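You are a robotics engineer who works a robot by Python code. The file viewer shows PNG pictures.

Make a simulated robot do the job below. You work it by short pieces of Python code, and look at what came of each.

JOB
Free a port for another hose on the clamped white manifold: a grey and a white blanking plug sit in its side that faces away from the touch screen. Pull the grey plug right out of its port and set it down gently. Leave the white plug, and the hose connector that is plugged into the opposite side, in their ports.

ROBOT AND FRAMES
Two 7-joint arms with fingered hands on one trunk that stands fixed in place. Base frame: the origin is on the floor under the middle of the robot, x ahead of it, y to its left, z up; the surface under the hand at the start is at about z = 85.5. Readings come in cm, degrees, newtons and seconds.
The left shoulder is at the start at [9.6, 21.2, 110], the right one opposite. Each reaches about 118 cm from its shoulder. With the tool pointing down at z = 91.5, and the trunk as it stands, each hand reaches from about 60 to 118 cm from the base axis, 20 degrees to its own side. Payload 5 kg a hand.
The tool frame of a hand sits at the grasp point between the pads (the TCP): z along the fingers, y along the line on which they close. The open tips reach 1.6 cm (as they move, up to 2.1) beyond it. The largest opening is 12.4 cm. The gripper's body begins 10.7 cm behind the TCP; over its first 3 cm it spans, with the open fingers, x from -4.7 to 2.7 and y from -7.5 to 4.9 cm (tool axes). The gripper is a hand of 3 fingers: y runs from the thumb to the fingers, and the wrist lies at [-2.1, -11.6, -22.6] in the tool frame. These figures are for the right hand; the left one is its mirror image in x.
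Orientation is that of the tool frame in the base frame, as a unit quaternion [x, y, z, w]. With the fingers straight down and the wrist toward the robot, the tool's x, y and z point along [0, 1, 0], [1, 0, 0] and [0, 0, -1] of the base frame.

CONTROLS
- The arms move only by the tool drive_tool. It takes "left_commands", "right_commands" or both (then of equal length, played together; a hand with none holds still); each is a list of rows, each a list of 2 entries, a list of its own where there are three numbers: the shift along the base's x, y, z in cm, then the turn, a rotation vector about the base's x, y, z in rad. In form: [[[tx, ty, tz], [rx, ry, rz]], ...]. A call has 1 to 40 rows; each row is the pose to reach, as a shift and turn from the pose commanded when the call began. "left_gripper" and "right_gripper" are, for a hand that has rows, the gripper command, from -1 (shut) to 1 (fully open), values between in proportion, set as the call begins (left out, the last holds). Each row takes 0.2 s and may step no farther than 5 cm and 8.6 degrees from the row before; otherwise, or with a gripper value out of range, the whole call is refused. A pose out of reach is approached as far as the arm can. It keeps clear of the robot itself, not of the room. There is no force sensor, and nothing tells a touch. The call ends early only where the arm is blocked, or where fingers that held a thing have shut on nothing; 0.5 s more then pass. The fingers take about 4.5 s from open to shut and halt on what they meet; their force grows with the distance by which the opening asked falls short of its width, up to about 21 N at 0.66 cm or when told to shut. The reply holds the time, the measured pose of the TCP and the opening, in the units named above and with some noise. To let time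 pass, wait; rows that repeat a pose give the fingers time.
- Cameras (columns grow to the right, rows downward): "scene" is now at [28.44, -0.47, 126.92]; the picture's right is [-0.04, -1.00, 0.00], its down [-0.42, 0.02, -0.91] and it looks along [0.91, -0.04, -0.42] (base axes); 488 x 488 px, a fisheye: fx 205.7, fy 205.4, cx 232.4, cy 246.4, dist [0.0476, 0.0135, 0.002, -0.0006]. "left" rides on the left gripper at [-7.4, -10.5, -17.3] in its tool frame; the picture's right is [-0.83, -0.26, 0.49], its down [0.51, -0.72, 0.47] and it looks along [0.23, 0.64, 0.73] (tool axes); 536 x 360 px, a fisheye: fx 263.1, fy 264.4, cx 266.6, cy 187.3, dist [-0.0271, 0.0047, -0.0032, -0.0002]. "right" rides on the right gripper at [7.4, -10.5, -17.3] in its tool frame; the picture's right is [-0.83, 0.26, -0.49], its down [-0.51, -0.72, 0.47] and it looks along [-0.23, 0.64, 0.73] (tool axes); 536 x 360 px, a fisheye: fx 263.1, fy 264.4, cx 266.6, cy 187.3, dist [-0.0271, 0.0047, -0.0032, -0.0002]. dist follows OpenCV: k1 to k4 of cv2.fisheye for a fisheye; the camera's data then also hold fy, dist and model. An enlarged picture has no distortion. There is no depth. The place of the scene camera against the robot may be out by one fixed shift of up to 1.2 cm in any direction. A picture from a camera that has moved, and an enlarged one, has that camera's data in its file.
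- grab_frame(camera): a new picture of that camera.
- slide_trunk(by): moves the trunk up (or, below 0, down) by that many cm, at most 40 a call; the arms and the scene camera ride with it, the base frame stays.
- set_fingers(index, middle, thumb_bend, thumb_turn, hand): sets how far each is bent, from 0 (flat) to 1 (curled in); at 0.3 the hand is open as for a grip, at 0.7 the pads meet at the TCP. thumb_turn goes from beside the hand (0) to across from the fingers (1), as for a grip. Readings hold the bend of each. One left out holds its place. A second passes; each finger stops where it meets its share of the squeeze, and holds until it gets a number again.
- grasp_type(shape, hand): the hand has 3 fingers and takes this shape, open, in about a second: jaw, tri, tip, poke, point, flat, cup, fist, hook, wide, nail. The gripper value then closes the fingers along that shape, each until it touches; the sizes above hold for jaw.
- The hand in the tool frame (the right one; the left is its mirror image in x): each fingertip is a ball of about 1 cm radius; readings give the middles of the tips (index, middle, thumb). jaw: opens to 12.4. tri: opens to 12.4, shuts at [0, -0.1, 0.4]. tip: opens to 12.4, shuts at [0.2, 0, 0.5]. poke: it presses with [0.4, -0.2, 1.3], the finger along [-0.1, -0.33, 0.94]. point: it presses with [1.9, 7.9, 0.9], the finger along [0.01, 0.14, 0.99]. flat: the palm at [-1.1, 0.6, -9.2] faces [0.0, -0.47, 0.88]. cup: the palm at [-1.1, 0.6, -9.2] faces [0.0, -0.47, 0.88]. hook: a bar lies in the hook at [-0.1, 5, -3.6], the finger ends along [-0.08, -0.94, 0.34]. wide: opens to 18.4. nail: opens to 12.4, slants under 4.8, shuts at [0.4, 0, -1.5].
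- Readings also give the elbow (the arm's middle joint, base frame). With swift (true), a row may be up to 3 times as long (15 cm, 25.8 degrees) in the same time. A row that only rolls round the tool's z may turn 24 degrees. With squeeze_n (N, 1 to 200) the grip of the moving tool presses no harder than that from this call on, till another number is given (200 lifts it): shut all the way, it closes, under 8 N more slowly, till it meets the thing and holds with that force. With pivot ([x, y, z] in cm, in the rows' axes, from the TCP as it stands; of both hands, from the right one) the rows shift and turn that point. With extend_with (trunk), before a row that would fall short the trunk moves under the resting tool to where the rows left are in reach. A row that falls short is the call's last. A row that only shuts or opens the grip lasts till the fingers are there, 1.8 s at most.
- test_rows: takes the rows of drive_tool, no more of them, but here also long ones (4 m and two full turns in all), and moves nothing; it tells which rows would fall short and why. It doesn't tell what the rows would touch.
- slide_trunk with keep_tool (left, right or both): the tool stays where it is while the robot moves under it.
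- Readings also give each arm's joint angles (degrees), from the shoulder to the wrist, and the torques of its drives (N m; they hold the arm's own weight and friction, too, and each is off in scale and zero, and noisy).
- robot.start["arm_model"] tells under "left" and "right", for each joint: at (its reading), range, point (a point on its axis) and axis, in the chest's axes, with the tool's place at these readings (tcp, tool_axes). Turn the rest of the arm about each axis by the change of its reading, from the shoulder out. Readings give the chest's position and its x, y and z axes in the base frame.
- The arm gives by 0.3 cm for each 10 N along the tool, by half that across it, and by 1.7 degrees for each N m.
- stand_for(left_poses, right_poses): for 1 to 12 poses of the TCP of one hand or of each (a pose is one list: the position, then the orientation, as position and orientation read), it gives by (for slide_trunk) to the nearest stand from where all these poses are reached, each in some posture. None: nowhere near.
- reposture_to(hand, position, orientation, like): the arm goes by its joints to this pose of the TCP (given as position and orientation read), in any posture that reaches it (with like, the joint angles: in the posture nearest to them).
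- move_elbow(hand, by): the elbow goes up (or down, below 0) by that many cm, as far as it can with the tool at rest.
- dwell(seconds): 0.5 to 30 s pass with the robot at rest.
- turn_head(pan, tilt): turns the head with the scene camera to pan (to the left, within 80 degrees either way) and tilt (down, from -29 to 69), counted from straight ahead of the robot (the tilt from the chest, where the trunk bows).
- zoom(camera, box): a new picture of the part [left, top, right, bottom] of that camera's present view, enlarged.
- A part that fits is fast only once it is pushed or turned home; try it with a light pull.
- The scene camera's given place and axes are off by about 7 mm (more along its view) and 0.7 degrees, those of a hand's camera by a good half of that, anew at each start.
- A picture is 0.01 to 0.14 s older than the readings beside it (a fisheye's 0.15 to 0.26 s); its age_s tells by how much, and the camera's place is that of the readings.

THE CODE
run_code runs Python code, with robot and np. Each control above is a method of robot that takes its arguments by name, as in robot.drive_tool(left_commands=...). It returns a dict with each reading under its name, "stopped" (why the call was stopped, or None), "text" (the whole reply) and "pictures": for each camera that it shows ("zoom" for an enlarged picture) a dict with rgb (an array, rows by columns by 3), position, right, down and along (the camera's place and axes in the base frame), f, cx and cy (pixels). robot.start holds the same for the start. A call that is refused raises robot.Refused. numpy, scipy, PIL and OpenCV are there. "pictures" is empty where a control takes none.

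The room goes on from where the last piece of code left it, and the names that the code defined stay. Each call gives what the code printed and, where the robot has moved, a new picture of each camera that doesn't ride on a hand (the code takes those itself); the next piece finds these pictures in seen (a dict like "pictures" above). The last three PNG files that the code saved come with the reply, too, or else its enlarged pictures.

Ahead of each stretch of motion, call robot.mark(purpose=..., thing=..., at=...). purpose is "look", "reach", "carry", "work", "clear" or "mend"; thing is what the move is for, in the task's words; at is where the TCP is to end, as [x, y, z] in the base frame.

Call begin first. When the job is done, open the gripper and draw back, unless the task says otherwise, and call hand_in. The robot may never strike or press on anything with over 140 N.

Request:
begin()

```text
The code runs in /workdir/runs/start0.
t: 0.0
left_position: [62.65, 23.32, 118.5]
left_orientation: [0.707, 0.707, 0.0, 0.0]
left_width: 12.35
left_shape: jaw
left_bend: [0.3, 0.3, 0.3, 0.97]
left_fingertips: [[-0.89, 7.03, 0.42], [1.62, 7.09, 0.48], [-0.01, -7.17, 0.24]]
left_joint angles: [122.9, 51.1, -40.9, 120.6, 76.3, -115.2, 55.9]
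left_joint torques: [32.84, -1.27, 11.41, -4.39, -0.78, 0.46, 0.02]
left_elbow: [41.87, 56.96, 111.43]
right_position: [74.91, -29.0, 109.32]
right_orientation: [0.708, 0.707, 0.0, 0.0]
right_width: 12.38
right_shape: jaw
right_bend: [0.3, 0.3, 0.3, 0.97]
right_fingertips: [[0.94, 7.16, 0.34], [-1.63, 7.24, 0.42], [-0.03, -7.22, 0.2]]
right_joint angles: [112.4, 53.5, -43.9, 109.9, -115.2, 100.8, -137.7]
right_joint torques: [33.22, 5.43, 15.75, 1.37, -0.86, -1.02, 0.07]
right_elbow: [39.72, -57.93, 105.53]
trunk travel left (down, up): [-29.0, 27.4]
chest position: [7.94, -0.07, 111.19]
chest axes: [[0.8145, -0.0002, -0.5802], [0.0002, 1.0, 0.0], [0.5802, -0.0001, 0.8145]]
head pan, tilt: [-2.4, 24.6]
at 0 s; pictures: scene
```

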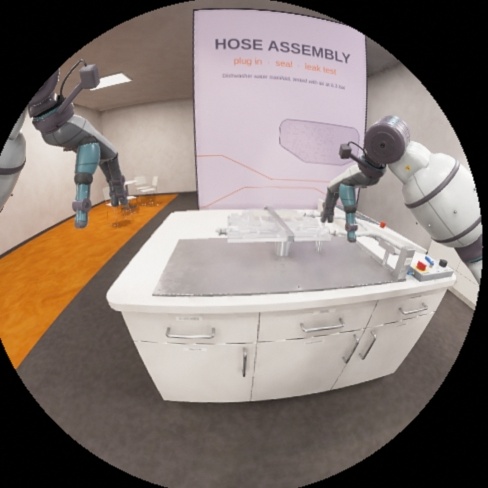

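```python
from PIL import Image
import cv2
print(robot.start.keys())
print(robot.start['arm_model'])
def save(p,name,s=1):
    im=Image.fromarray(np.asarray(p['rgb']).astype(np.uint8))
    if s!=1: im=im.resize((int(im.width*s),int(im.height*s)),Image.LANCZOS)
    im.save(name)
def info(p): return {k:v for k,v in p.items() if k!='rgb'}
print(info(robot.start['pictures']['scene']))
z1=robot.zoom(camera='scene',box=[190,160,350,320])['pictures']['zoom']; save(z1,'z1.png'); print(info(z1), z1['rgb'].shape)
z2=robot.zoom(camera='scene',box=[320,170,470,320])['pictures']['zoom']; save(z2,'z2.png')
r=robot.grab_frame(camera='right')['pictures']['right']; save(r,'r.png',2); print(info(r))
```

```text
dict_keys(['stopped', 'text', 't', 'left_position', 'left_orientation', 'left_width', 'left_shape', 'left_bend', 'left_fingertips', 'left_joint angles', 'left_joint torques', 'left_elbow', 'right_position', 'right_orientation', 'right_width', 'right_shape', 'right_bend', 'right_fingertips', 'right_joint angles', 'right_joint torques', 'right_elbow', 'trunk travel left (down, up)', 'chest position', 'chest axes', 'head pan, tilt', 'pictures', 'arm_model'])
{'left': {'at': [122.85, 51.12, -40.89, 120.6, 76.32, -115.17, 55.89], 'range': [[-66.0, 170.0], [-23.0, 147.0], [-147.0, 147.0], [2.0, 144.0], [-164.0, 164.0], [-115.0, 115.0], [-172.0, 172.0]], 'point': [[2.0, 12.79, 0.0], [2.0, 21.17, 0.0], [9.57, 32.34, 4.89], [27.29, 56.94, 19.56], [25.38, 47.99, 30.92], [17.79, 25.47, 49.28], [23.03, 25.48, 47.62]], 'axis': [[0.0, -1.0, 0.0], [-0.5425, 0.0, 0.8401], [-0.5273, -0.7784, -0.3405], [0.8495, -0.4745, -0.2307], [0.2529, 0.7499, -0.6112], [-0.249, -0.5601, -0.7902], [-0.9537, -0.0003, 0.3008]], 'slides': [False, False, False, False, False, False, False], 'tcp': [40.31, 23.35, 37.64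], 'tool_axes': [[-0.0001, 1.0, 0.0009], [0.8141, -0.0004, 0.5807], [0.5807, 0.0007, -0.8141]]}, 'right': {'at': [112.38, 53.47, -43.93, 109.89, -115.19, 100.8, -137.65], 'range': [[-66.0, 170.0], [-23.0, 147.0], [-147.0, 147.0], [2.0, 144.0], [-164.0, 164.0], [-115.0, 115.0], [-172.0, 172.0]], 'point': [[2.0, -12.8, 0.0], [2.0, -21.17, 0.0], [9.9, -32.71, 3.25], [29.2, -58.13, 14.0], [31.91, -50.99, 26.41], [33.1, -31.12, 48.9], [38.35, -31.12, 47.25]], 'axis': [[0.0, -1.0, 0.0], [0.3808, 0.0, -0.9247], [0.5504, -0.8036, 0.2266], [-0.7993, -0.4287, 0.4211], [0.0397, 0.6616, 0.7488], [-0.2024, 0.7391, -0.6424], [0.9537, -0.0001, -0.3007]], 'slides': [False, False, False, False, False, False, False], 'tcp': [55.62, -28.99, 37.26], 'tool_axes': [[0.0002, 1.0, 0.0001], [0.8141, -0.0002, 0.5807], [0.5807, -0.0001, -0.8141]]}}
{'position': array([ 28.44,  -0.47, 126.92]), 'right': array([-0.0426, -0.9991,  0.    ]), 'down': array([-0.4158,  0.0177, -0.9093]), 'along': array([ 0.9084, -0.0388, -0.4162]), 'f': 205.7, 'cx': 232.4, 'cy': 246.4, 'fy': 205.4, 'dist': array([ 0.0476,  0.0135,  0.002 , -0.0006]), 'model': 'fisheye', 'age_s': 0.191}
{'position': array([ 28.44,  -0.47, 126.92]), 'right': array([-0.0426, -0.9991,  0.    ]), 'down': array([-0.4158,  0.0177, -0.9093]), 'along': array([ 0.9084, -0.0388, -0.4162]), 'f': 541.0, 'cx': 122.8, 'cy': 265.2, 'age_s': 0.191} (488, 488, 3)
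{'position': array([ 64.38, -21.64, 126.42]), 'right': array([ 0.2607, -0.8303,  0.4926]), 'down': array([-0.721 , -0.5068, -0.4725]), 'along': array([ 0.642 , -0.232 , -0.7308]), 'f': 263.1, 'cx': 266.6, 'cy': 187.3, 'fy': 264.4, 'dist': array([-0.0271,  0.0047, -0.0032, -0.0002]), 'model': 'fisheye', 'age_s': 0.217}
at 0 s; pictures: z1.png, z2.png, r.png
```

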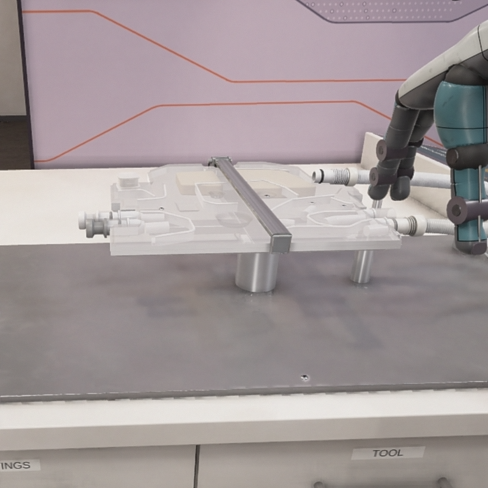

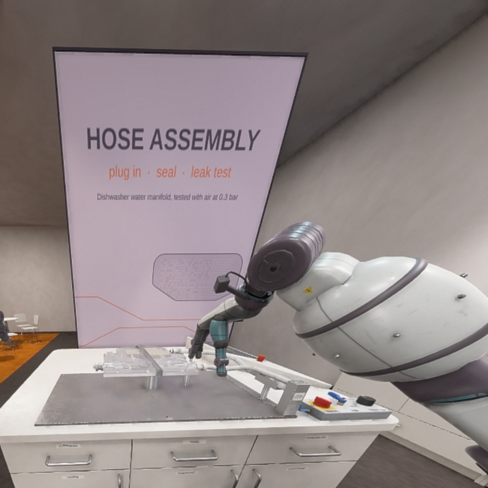

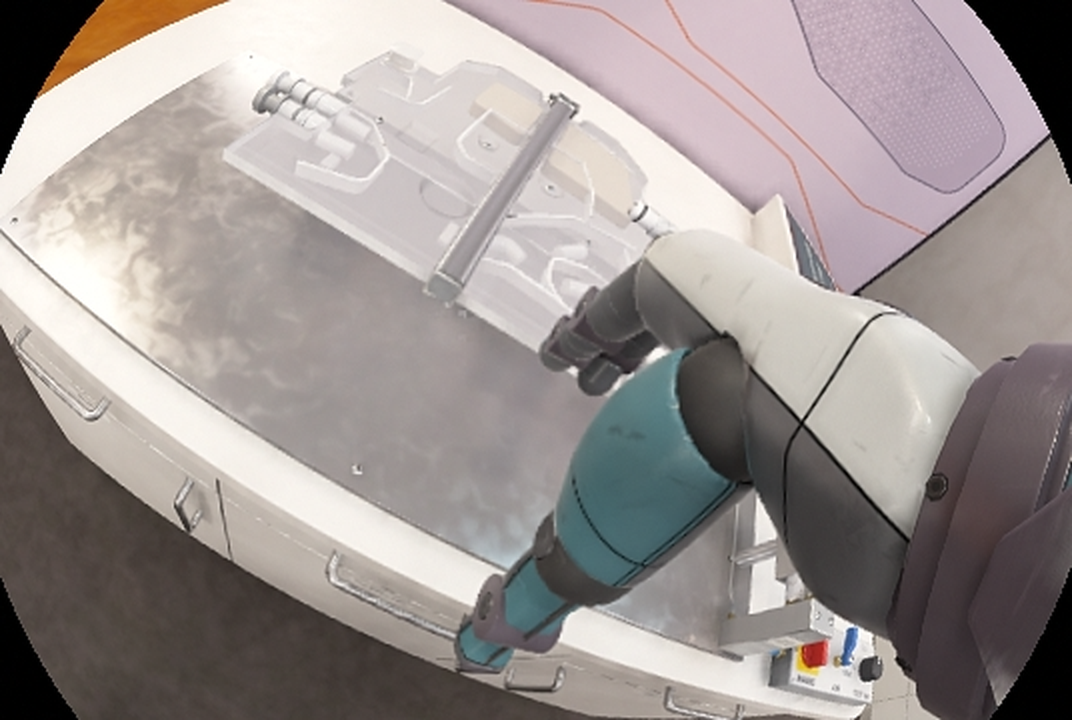

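```python
zs=robot.zoom(camera='scene',box=[205,212,245,252])['pictures']['zoom']; save(zs,'z1.png',2); print(info(zs), zs['rgb'].shape)
zr=robot.zoom(camera='right',box=[110,20,200,80])['pictures']['zoom']; save(zr,'z2.png',2); print(info(zr), zr['rgb'].shape)
l=robot.grab_frame(camera='left')['pictures']['left']; save(l,'l.png',2); print(info(l))
```

```text
{'position': array([ 28.44,  -0.47, 126.92]), 'right': array([-0.0426, -0.9991,  0.    ]), 'down': array([-0.4158,  0.0177, -0.9093]), 'along': array([ 0.9084, -0.0388, -0.4162]), 'f': 1820.5, 'cx': 310.7, 'cy': 373.3, 'age_s': 0.191} (488, 488, 3)
{'position': array([ 64.38, -21.64, 126.42]), 'right': array([ 0.2607, -0.8303,  0.4926]), 'down': array([-0.721 , -0.5068, -0.4725]), 'along': array([ 0.642 , -0.232 , -0.7308]), 'f': 951.7, 'cx': 798.7, 'cy': 903.2, 'age_s': 0.217} (536, 536, 3)
{'position': array([ 52.26,  15.83, 136.01]), 'right': array([-0.2628, -0.8289, -0.4938]), 'down': array([-0.7207,  0.5089, -0.4708]), 'along': array([ 0.6415,  0.2322, -0.7312]), 'f': 263.1, 'cx': 266.6, 'cy': 187.3, 'fy': 264.4, 'dist': array([-0.0271,  0.0047, -0.0032, -0.0002]), 'model': 'fisheye', 'age_s': 0.197}
at 0 s; pictures: z1.png, z2.png, l.png
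```

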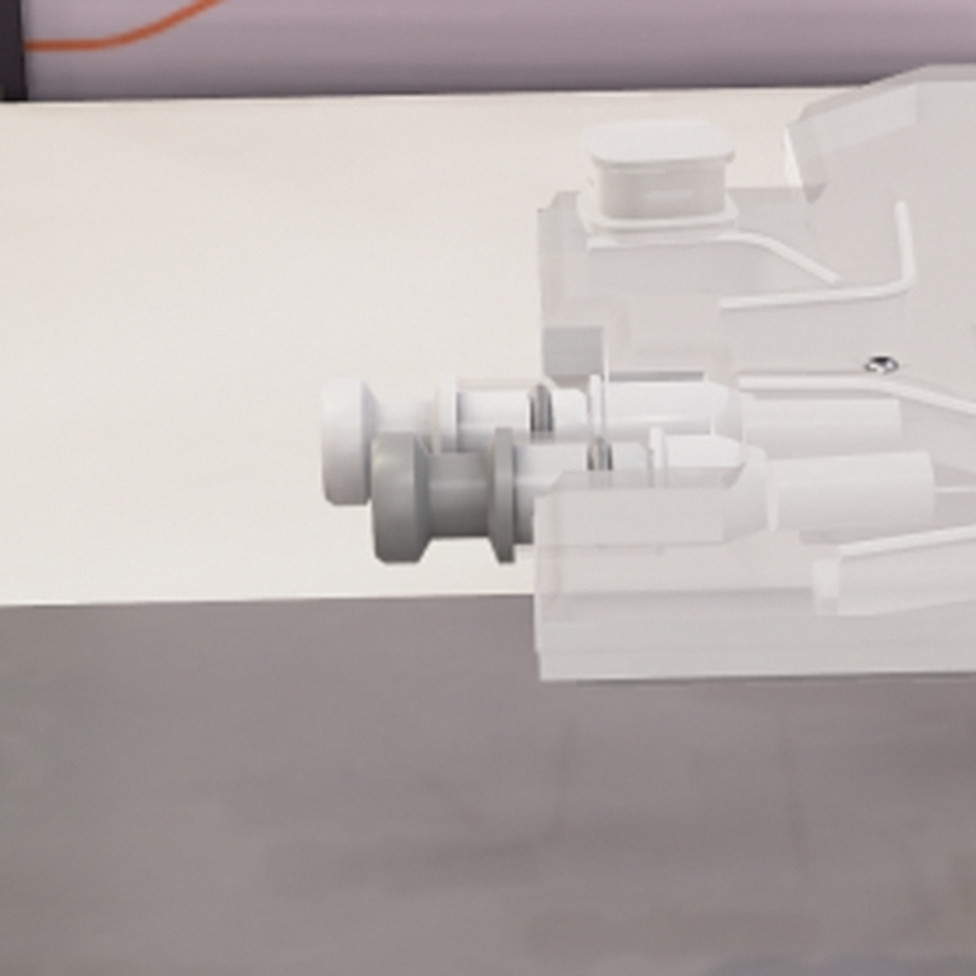

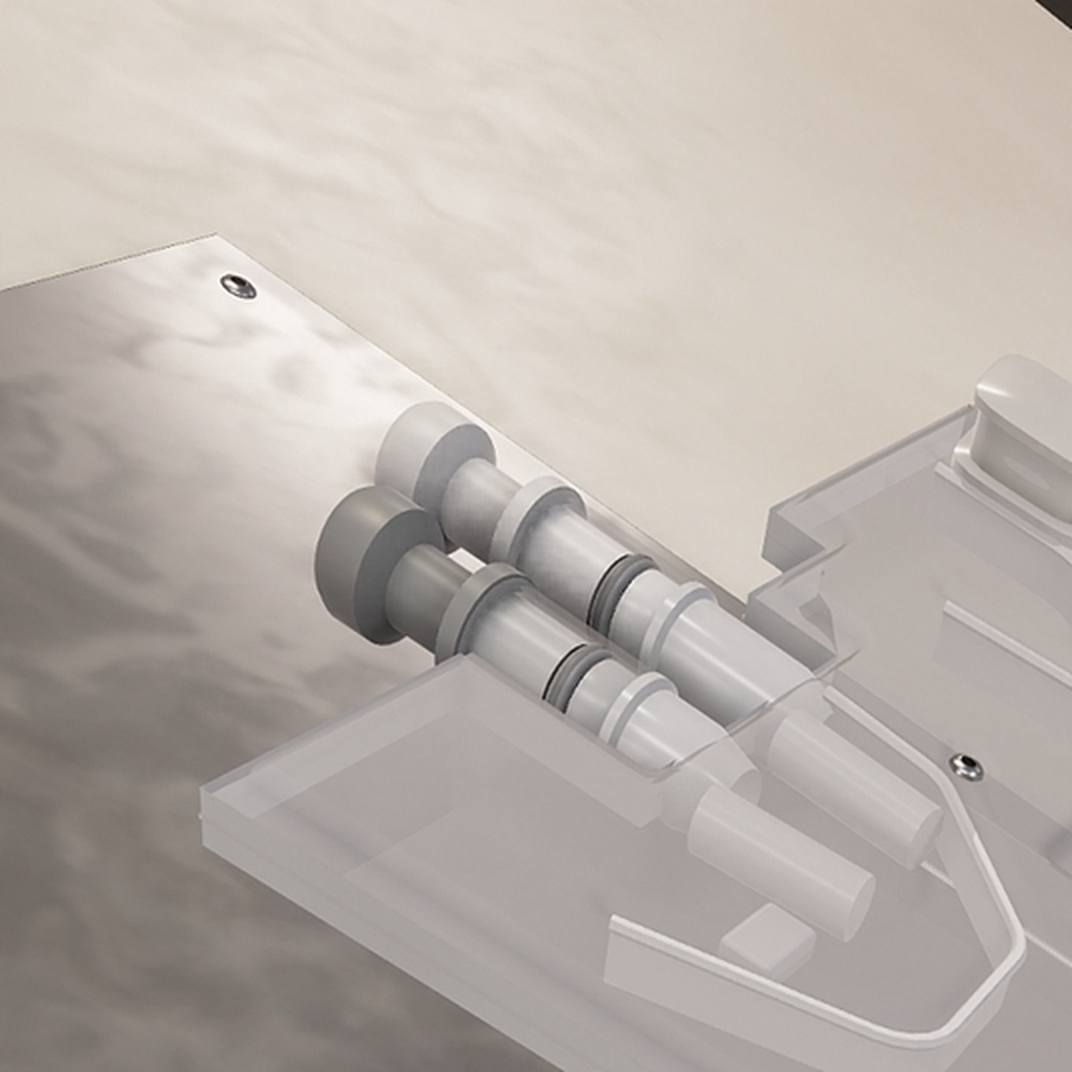

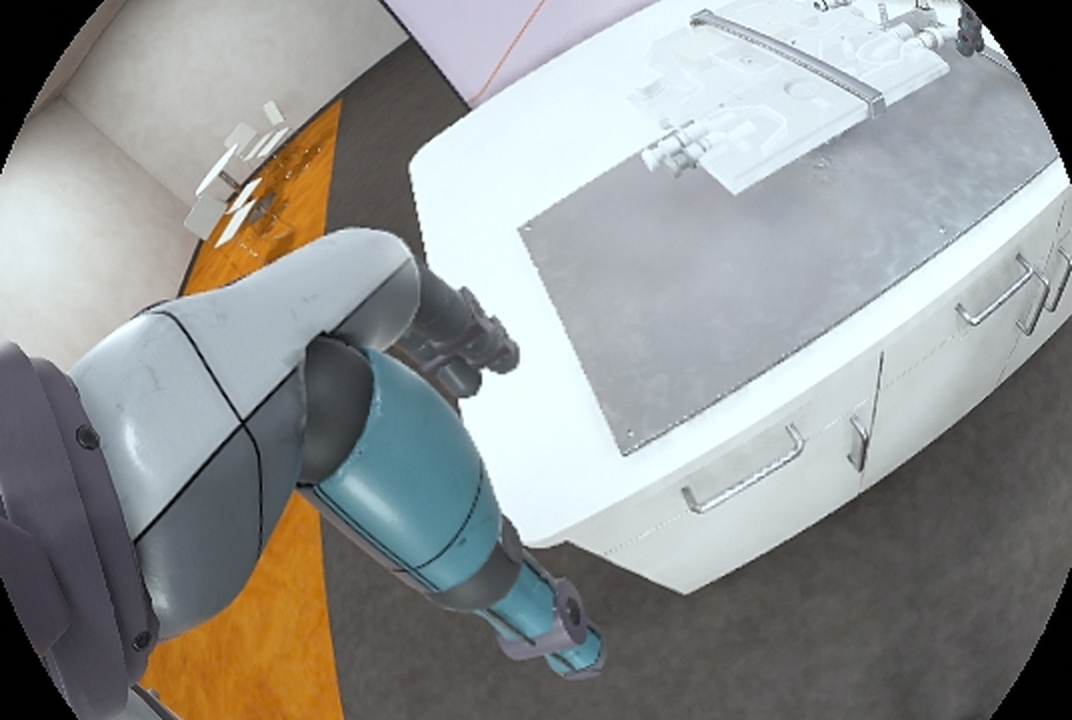

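```python
zl=robot.zoom(camera='left',box=[310,45,380,105])['pictures']['zoom']; save(zl,'z1.png',2); print(info(zl), zl['rgb'].shape)
zl2=robot.zoom(camera='left',box=[290,0,500,140])['pictures']['zoom']; save(zl2,'z2.png',2); print(info(zl2))
zr2=robot.zoom(camera='right',box=[90,10,340,200])['pictures']['zoom']; save(zr2,'z3.png',2); print(info(zr2))
```

```text
{'position': array([ 52.26,  15.83, 136.01]), 'right': array([-0.2628, -0.8289, -0.4938]), 'down': array([-0.7207,  0.5089, -0.4708]), 'along': array([ 0.6415,  0.2322, -0.7312]), 'f': 1523.6, 'cx': -263.1, 'cy': 1015.0, 'age_s': 0.197} (536, 536, 3)
{'position': array([ 52.26,  15.83, 136.01]), 'right': array([-0.2628, -0.8289, -0.4938]), 'down': array([-0.7207,  0.5089, -0.4708]), 'along': array([ 0.6415,  0.2322, -0.7312]), 'f': 260.9, 'cx': -23.8, 'cy': 559.4, 'age_s': 0.197}
{'position': array([ 64.38, -21.64, 126.42]), 'right': array([ 0.2607, -0.8303,  0.4926]), 'down': array([-0.721 , -0.5068, -0.4725]), 'along': array([ 0.642 , -0.232 , -0.7308]), 'f': 386.8, 'cx': 401.1, 'cy': 457.1, 'age_s': 0.217}
at 0 s; pictures: z1.png, z2.png, z3.png
```

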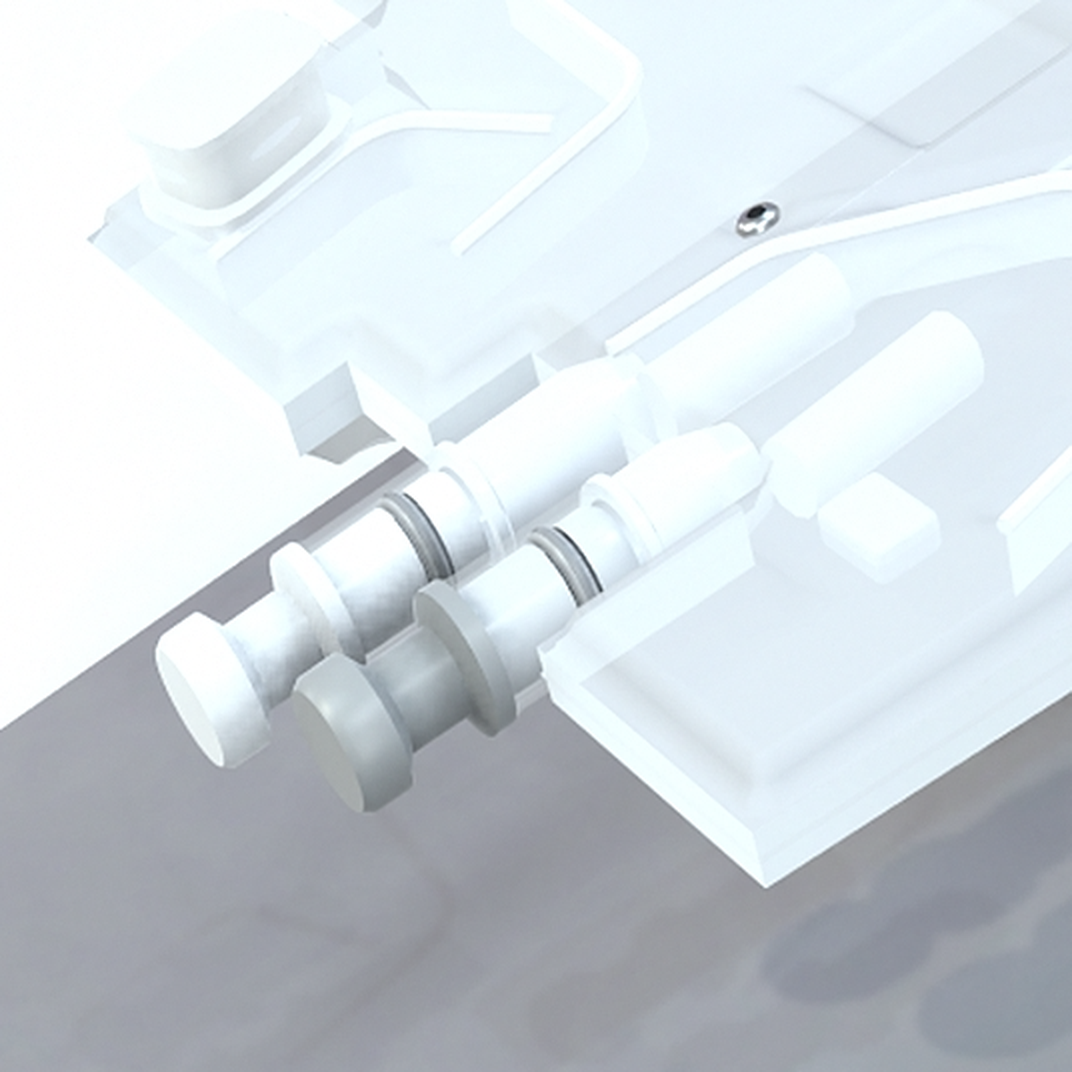

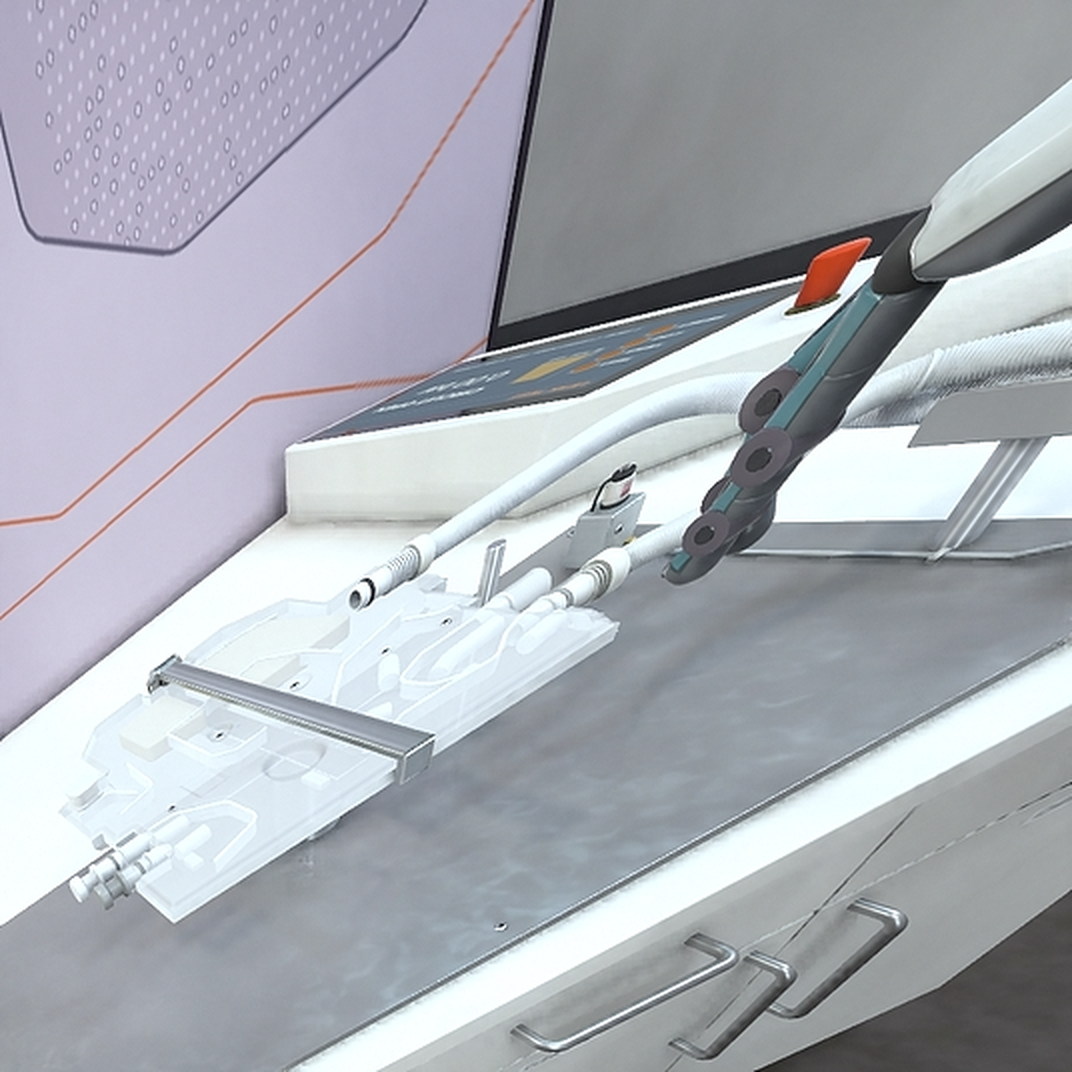

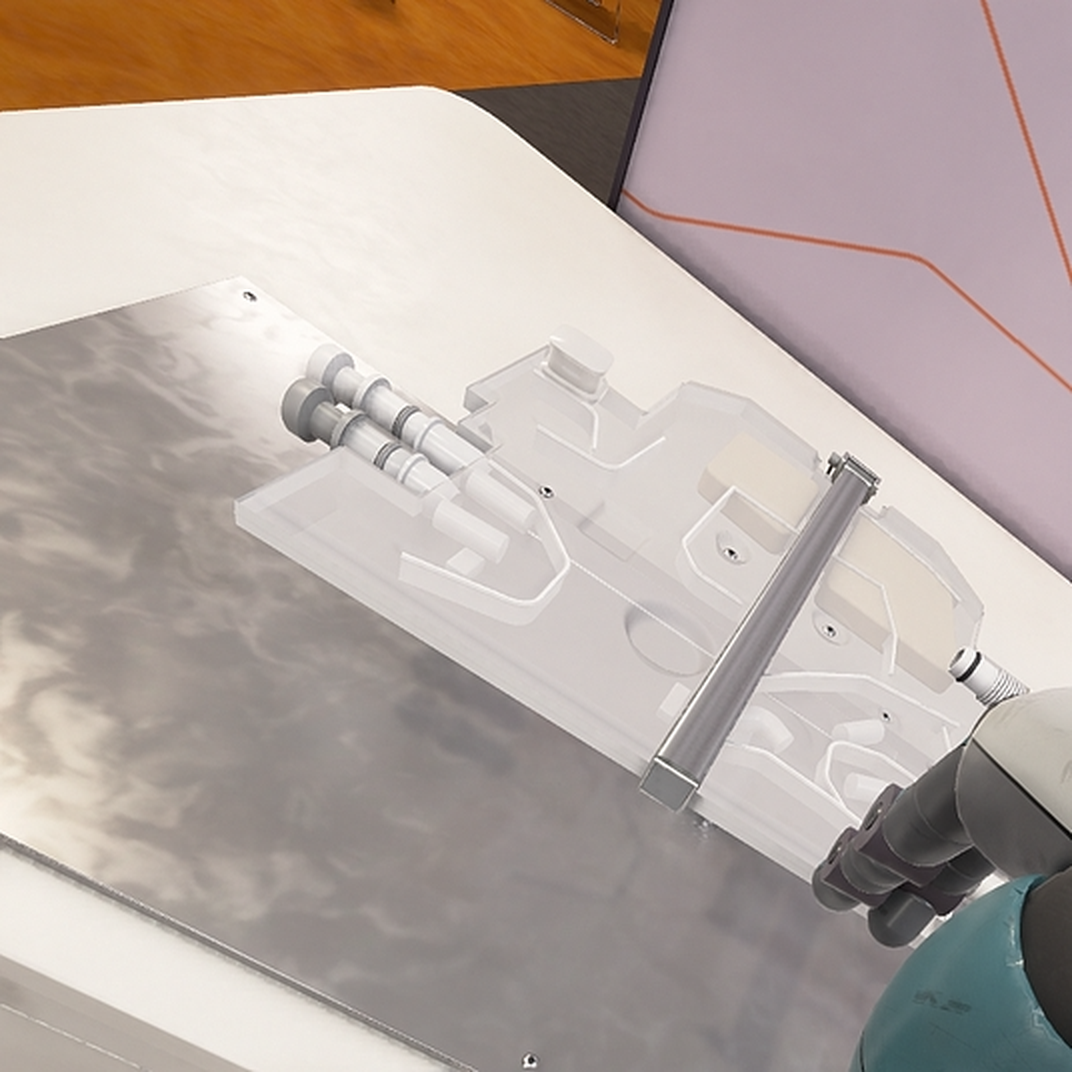

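```python
np.set_printoptions(precision=3,suppress=True)
from scipy.spatial.transform import Rotation as Rot
def ray(p,u,v,s=1):
    u=(u+0.5)/s-0.5; v=(v+0.5)/s-0.5
    if p.get('model')=='fisheye':
        K=np.array([[p['f'],0,p['cx']],[0,p['fy'],p['cy']],[0,0,1.]])
        x,y=cv2.fisheye.undistortPoints(np.array([[[u,v]]],float),K,np.array(p['dist'],float))[0,0]
    else:
        x=(u-p['cx'])/p['f']; y=(v-p['cy'])/p['f']
    d=x*np.array(p['right'])+y*np.array(p['down'])+np.array(p['along'])
    return np.array(p['position'],float),d/np.linalg.norm(d)
def proj(p,X,s=1):
    X=np.atleast_2d(X)-p['position']
    c=np.stack([X@p['right'],X@p['down'],X@p['along']],1)
    if p.get('model')=='fisheye':
        K=np.array([[p['f'],0,p['cx']],[0,p['fy'],p['cy']],[0,0,1.]])
        uv=cv2.fisheye.projectPoints(c[None],np.zeros(3),np.zeros(3),K,np.array(p['dist'],float))[0][0]
    else:
        uv=np.stack([c[:,0]/c[:,2]*p['f']+p['cx'],c[:,1]/c[:,2]*p['f']+p['cy']],1)
    return (uv+0.5)*s-0.5
def tri(rs):
    A=np.zeros((3,3));b=np.zeros(3)
    for o,d in rs:
        M=np.eye(3)-np.outer(d,d);A+=M;b+=M@o
    X=np.linalg.solve(A,b)
    return X,np.array([np.linalg.norm(np.cross(X-o,d)) for o,d in rs])
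def onz(r,z):
    o,d=r; return o+d*(z-o[2])/d[2]
F={'screw':[(881,365),(966,767),(758,218)],'grey':[(400,497),(379,565),(353,732)],'white':[(347,442),(435,475),(213,689)],'corner':[(541,681),(203,845),(766,887)],
'gflange':[(503,495),(484,632),(465,657)],'wflange':[(447,440),(537,542),(317,612)]}
for k,v in F.items():
    rs=[ray(p,*uv,2) for p,uv in zip([zs,zr,zl],v)]
    print(k,*tri(rs),'LR',*tri(rs[1:]))
print('plate screw far-left',tri([ray(zr,238,286,2),ray(l,528,229,2)]))
print('plate screw front',tri([ray(zr2,530,1060,2),ray(zl2,501,926,2),ray(z1,305,377)]))
print('plate screw front LR',tri([ray(zr2,530,1060,2),ray(zl2,501,926,2)]))
print('plate screw front-left',tri([ray(r,14,220,2),ray(l,630,433,2)]))
for n,a,b in [('s1',(546,491),(172,807)),('s2',(732,552),(218,735)),('s3',(829,630),(295,685)),('s4',(886,717),(385,651))]:
    print(n,tri([ray(zr2,*a,2),ray(zl2,*b,2)]))
```

```text
screw [104.655  -8.275 100.217] [1.492 0.662 1.167] LR [105.879  -7.677  98.89 ] [0.232 0.232]
grey [100.684   2.282  98.868] [1.392 0.618 1.15 ] LR [101.671   3.128  97.614] [0.237 0.237]
white [104.221   3.511  98.858] [1.399 0.599 1.146] LR [105.29    4.384  97.62 ] [0.208 0.208]
corner [91.863 -0.604 98.448] [1.287 0.541 1.105] LR [92.584  0.136 97.23 ] [0.221 0.221]
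gflange [100.628   0.08   98.921] [1.364 0.568 1.123] LR [101.595   0.857  97.703] [0.198 0.198]
wflange [104.259   1.282  98.889] [1.363 0.594 1.104] LR [105.293   2.08   97.703] [0.22 0.22]
plate screw far-left (array([126.3  ,  24.282,  84.252]), array([0.124, 0.124]))
plate screw front (array([ 81.136, -23.341,  86.927]), array([0.408, 1.187, 1.482]))
plate screw front LR (array([ 81.722, -23.017,  85.468]), array([0.23, 0.23]))
plate screw front-left (array([82.034, 23.664, 84.843]), array([0.149, 0.149]))
s1 (array([105.905,  -7.674,  99.029]), array([0.311, 0.311]))
s2 (array([113.52 , -17.475,  98.236]), array([0.261, 0.261]))
s3 (array([112.267, -25.494,  98.487]), array([0.258, 0.258]))
s4 (array([107.509, -31.299,  98.64 ]), array([0.284, 0.284]))
at 0 s; pictures: none, as the robot has not moved
```

```python
a=robot.zoom(camera='scene',box=[20,55,160,235])['pictures']['zoom']; save(a,'z1.png',2)
b=robot.zoom(camera='scene',box=[310,170,380,250])['pictures']['zoom']; save(b,'z2.png',2)
c=robot.zoom(camera='left',box=[190,120,280,210])['pictures']['zoom']; save(c,'z3.png',2)
```

```text
at 0 s; pictures: z1.png, z2.png, z3.png
```

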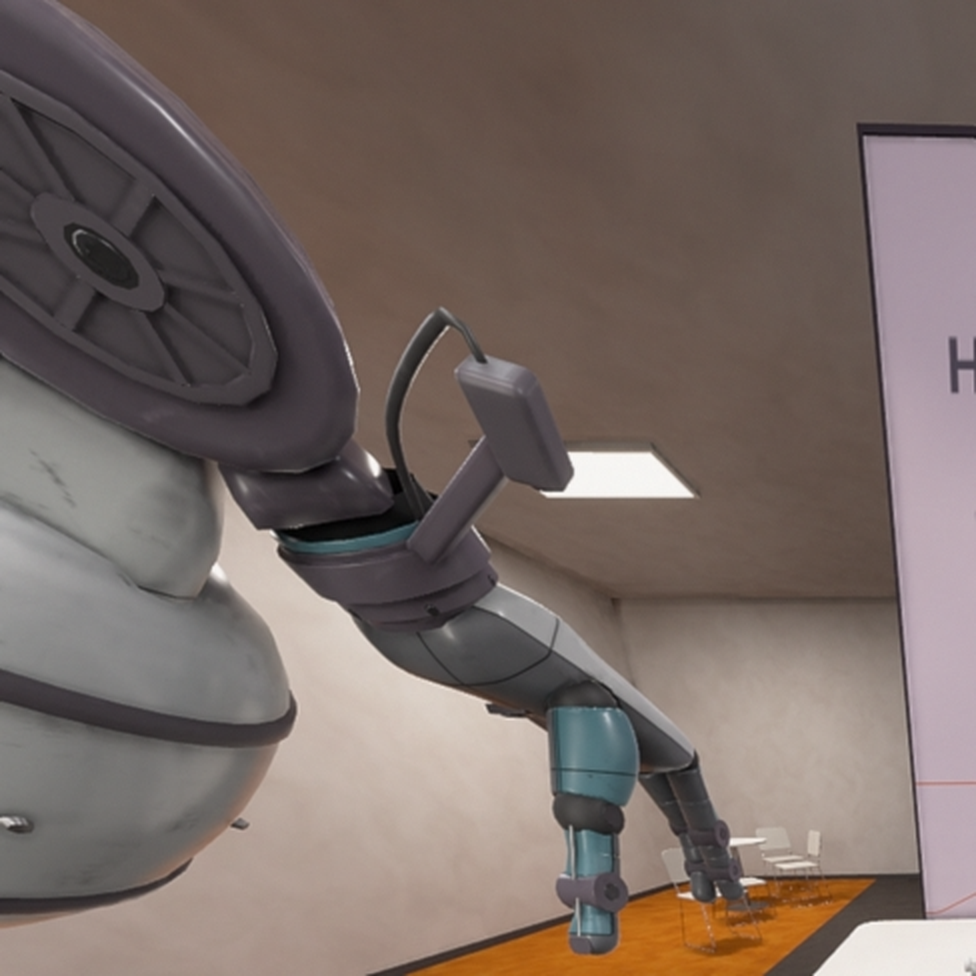

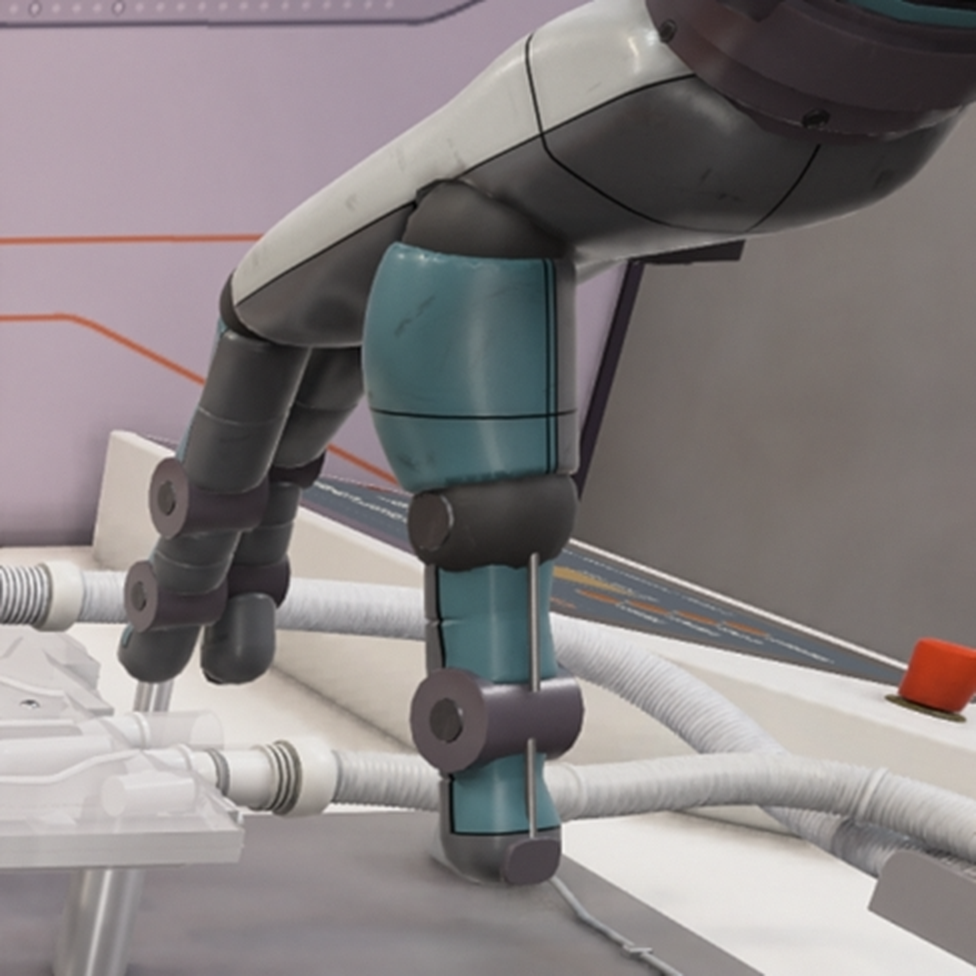

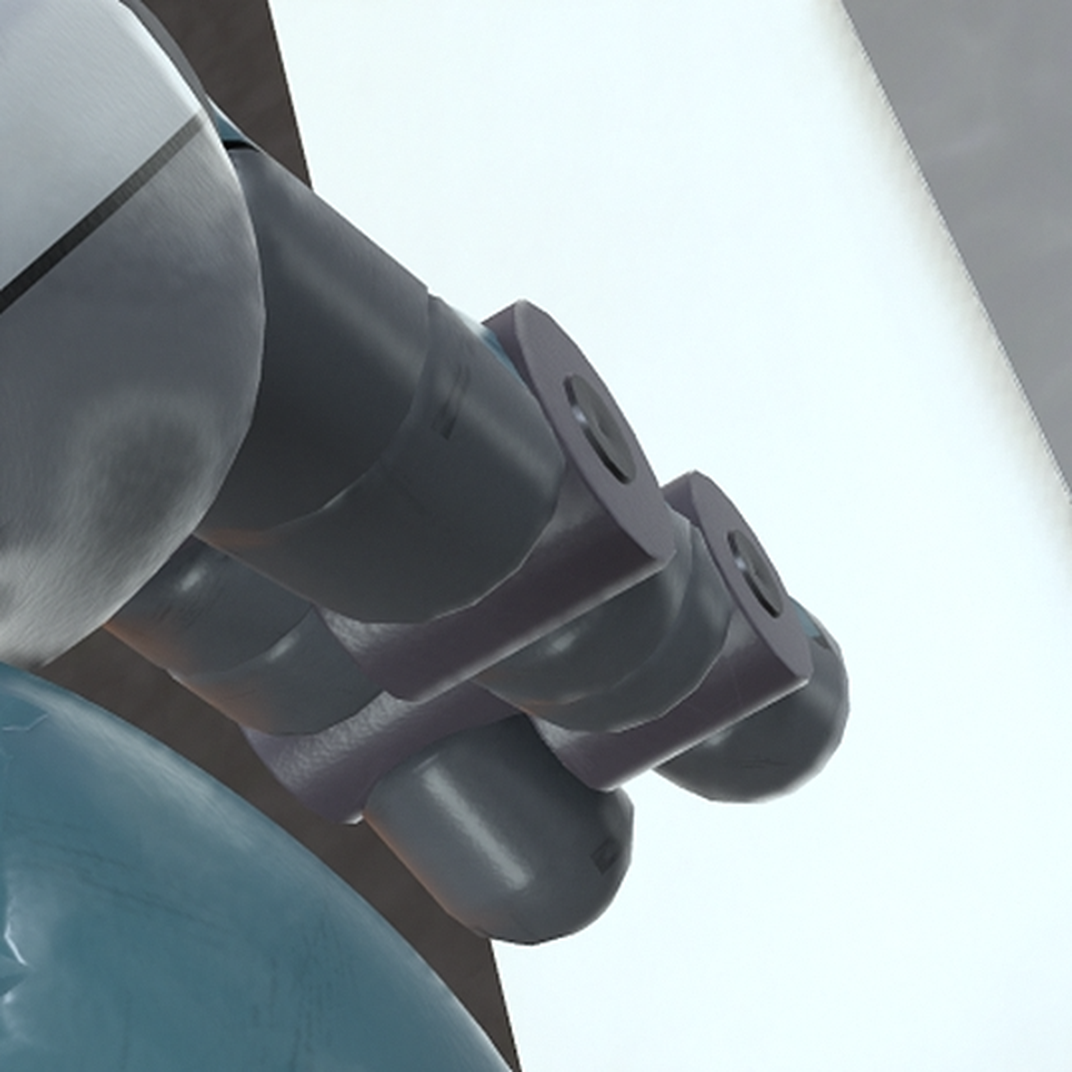

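```python
for n,p,pts,s in [('R',zr2,[(238,526),(640,779)],2),('L',zl2,[(173,923),(613,640)],2),('S',z1,[(111,254.5),(401,248.5)],1)]:
    A=[onz(ray(p,*q,s),97.2 if n!='S' else 99.0) for q in pts]; d=A[0]-A[1]; print(n,A,np.degrees(np.arctan2(-d[0],d[1])))
# plug axis through o-ring, rib
for n,a_,b_ in [('goring',(573,690),(561,576)),('woring',(622,603),(412,543)),('gend',(858,908),(955,352)),('wend',(925,838),(830,292))]:
    print(n,tri([ray(zr,*a_,2),ray(zl,*b_,2)]))
def gori(th,psi,yaw=0):
    th,psi,yaw=np.radians([th,psi,yaw])
    Rz=Rot.from_rotvec([0,0,yaw]).as_matrix()
    a=np.array([0,1.,0]); y=np.array([np.sin(th),0,np.cos(th)]); z0=np.array([np.cos(th),0,-np.sin(th)])
    z=np.cos(psi)*z0-np.sin(psi)*a; x=np.cross(y,z)
    return Rot.from_matrix(Rz@np.stack([x,y,z],1))
P0=np.array(robot.start['left_position']); R0=Rot.from_quat(robot.start['left_orientation'])
G=np.array([101.6,1.9,97.9])
for th,psi in [(30,15),(30,25),(25,25),(30,40)]:
    Rg=gori(th,psi); pre=G-Rg.apply([0,0,7])
    rv=(Rg*R0.inv()).as_rotvec()
    t=robot.test_rows(left_commands=[[list(pre-P0),list(rv)],[list(G-P0),list(rv)],[list(G+[0,7,0]-P0),list(rv)],[list(np.array([96,14,87.2])-P0),list((gori(85,psi)*R0.inv()).as_rotvec())]])
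    print(th,psi,'wrist',G+Rg.apply([2.1,-11.6,-22.6]),'cam',G+Rg.apply([-7.4,-10.5,-17.3]),t['text'])
```

```text
R [array([92.264, -0.102, 97.2  ]), array([ 92.127, -20.414,  97.2  ])] -0.38523205866559257
L [array([93.076,  0.106, 97.2  ]), array([ 93.071, -38.128,  97.2  ])] -0.006322798787524729
S [array([92.772, -1.687, 99.   ]), array([ 93.133, -40.258,  99.   ])] 0.5356137337057351
goring (array([101.519,  -1.156,  97.93 ]), array([0.299, 0.299]))
woring (array([105.202,   0.044,  97.773]), array([0.268, 0.268]))
gend (array([100.541,  -8.141,  98.003]), array([0.215, 0.215]))
wend (array([104.056,  -7.862,  97.955]), array([0.233, 0.233]))
30 15 wrist [77.365  9.778 98.497] cam [80.22 -0.77 98.12] every row is in reach
left fingertips at the last pose, as now bent (base frame): [[103.1, 13.1, 87.6], [103.1, 15.4, 86.9], [88.8, 14.0, 86.3]]
30 25 wrist [78.83  13.354 97.652] cam [80.063  2.505 98.21 ] every row is in reach
left fingertips at the last pose, as now bent (base frame): [[103.1, 13.0, 87.8], [103.2, 15.3, 86.7], [88.8, 13.9, 86.4]]
25 25 wrist [78.938 13.354 95.668] cam [80.118  2.505 96.332] every row is in reach
left fingertips at the last pose, as now bent (base frame): [[103.1, 13.0, 87.8], [103.2, 15.3, 86.7], [88.8, 13.9, 86.4]]
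30 40 wrist [81.976 18.036 95.835] cam [80.754  7.351 97.811] every row is in reach
left fingertips at the last pose, as now bent (base frame): [[103.0, 13.1, 88.1], [103.2, 14.9, 86.4], [88.8, 13.9, 86.4]]
at 0 s; pictures: scene
```

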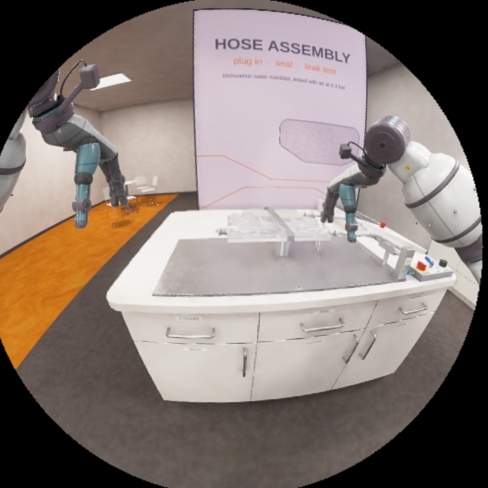

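```python
cur={'P':P0.copy(),'R':R0}
def ease(n):
    t=np.arange(1,n+1)/n; return (1-np.cos(np.pi*t))/2
def rows_to(P,R,n,ctrl=None,s=None,sr=None):
    s=ease(n) if s is None else s
    sr=s if sr is None else sr
    rv=(R*cur['R'].inv()).as_rotvec(); pts=[cur['P']]+([] if ctrl is None else [np.array(c,float) for c in ctrl])+[np.array(P,float)]
    out=[]
    for t,tr in zip(s,sr):
        q=pts
        while len(q)>1: q=[q[i]*(1-t)+q[i+1]*t for i in range(len(q)-1)]
        out.append([[float(v) for v in q[0]-cur['P']],[float(v) for v in rv*tr]])
    return out
def rep(o):
    print('stopped',o['stopped'])
    for k in ['t','left_position','left_orientation','left_width','left_bend','left_fingertips','left_joint angles','left_joint torques','left_elbow','chest position']: print(k,o[k])
def go(P,R,n,ctrl=None,s=None,sr=None,**kw):
    o=robot.drive_tool(left_commands=rows_to(P,R,n,ctrl,s,sr),**kw)
    cur['P']=np.array(P,float);cur['R']=R; rep(o); 
    if o['stopped']: print(o['text'])
    return o
Rg=gori(30,25); pre=G-Rg.apply([0,0,6.3])
robot.mark(purpose='reach',thing='grey blanking plug',at=[float(v) for v in G])
o=robot.grasp_type(shape='tip',hand='left'); rep(o)
o=go(pre,Rg,16,ctrl=[pre-Rg.apply([0,0,14])],left_gripper=-0.1)
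opre=o
l1=robot.grab_frame(camera='left')['pictures']['left']; save(l1,'l.png',2)
r1=robot.zoom(camera='right',box=[50,10,200,120])['pictures']['zoom']; save(r1,'r.png',2)
s1=robot.zoom(camera='scene',box=[160,185,250,275])['pictures']['zoom']; save(s1,'s.png',2)
```

```text
stopped None
t 0.9
left_position [62.64, 23.33, 118.5]
left_orientation [0.707, 0.707, 0.0, 0.0]
left_width 11.89
left_bend [0.32, 0.9, 0.3, 0.97]
left_fingertips [[-0.12, 6.73, 0.37], [1.2, -0.4, -5.04], [-0.01, -7.17, 0.24]]
left_joint angles [122.9, 51.1, -40.9, 120.6, 76.3, -115.2, 55.9]
left_joint torques [32.23, -0.58, 10.74, -4.07, -0.72, 0.55, -0.19]
left_elbow [41.87, 56.96, 111.43]
chest position [7.94, -0.07, 111.19]
stopped None
t 4.8
left_position [96.72, 4.52, 100.5]
left_orientation [0.674, 0.522, 0.213, 0.477]
left_width 5.62
left_bend [0.51, 0.93, 0.52, 1.0]
left_fingertips [[0.01, 3.73, 0.46], [1.27, -0.38, -5.67], [-0.01, -3.92, 0.33]]
left_joint angles [87.4, 33.3, -47.9, 99.0, -11.1, -29.8, 76.1]
left_joint torques [42.05, 2.0, 14.62, 7.53, -0.53, 0.46, -0.07]
left_elbow [43.92, 45.35, 86.46]
chest position [8.08, -0.04, 111.23]
at 5 s; pictures: scene, l.png, r.png, s.png
```

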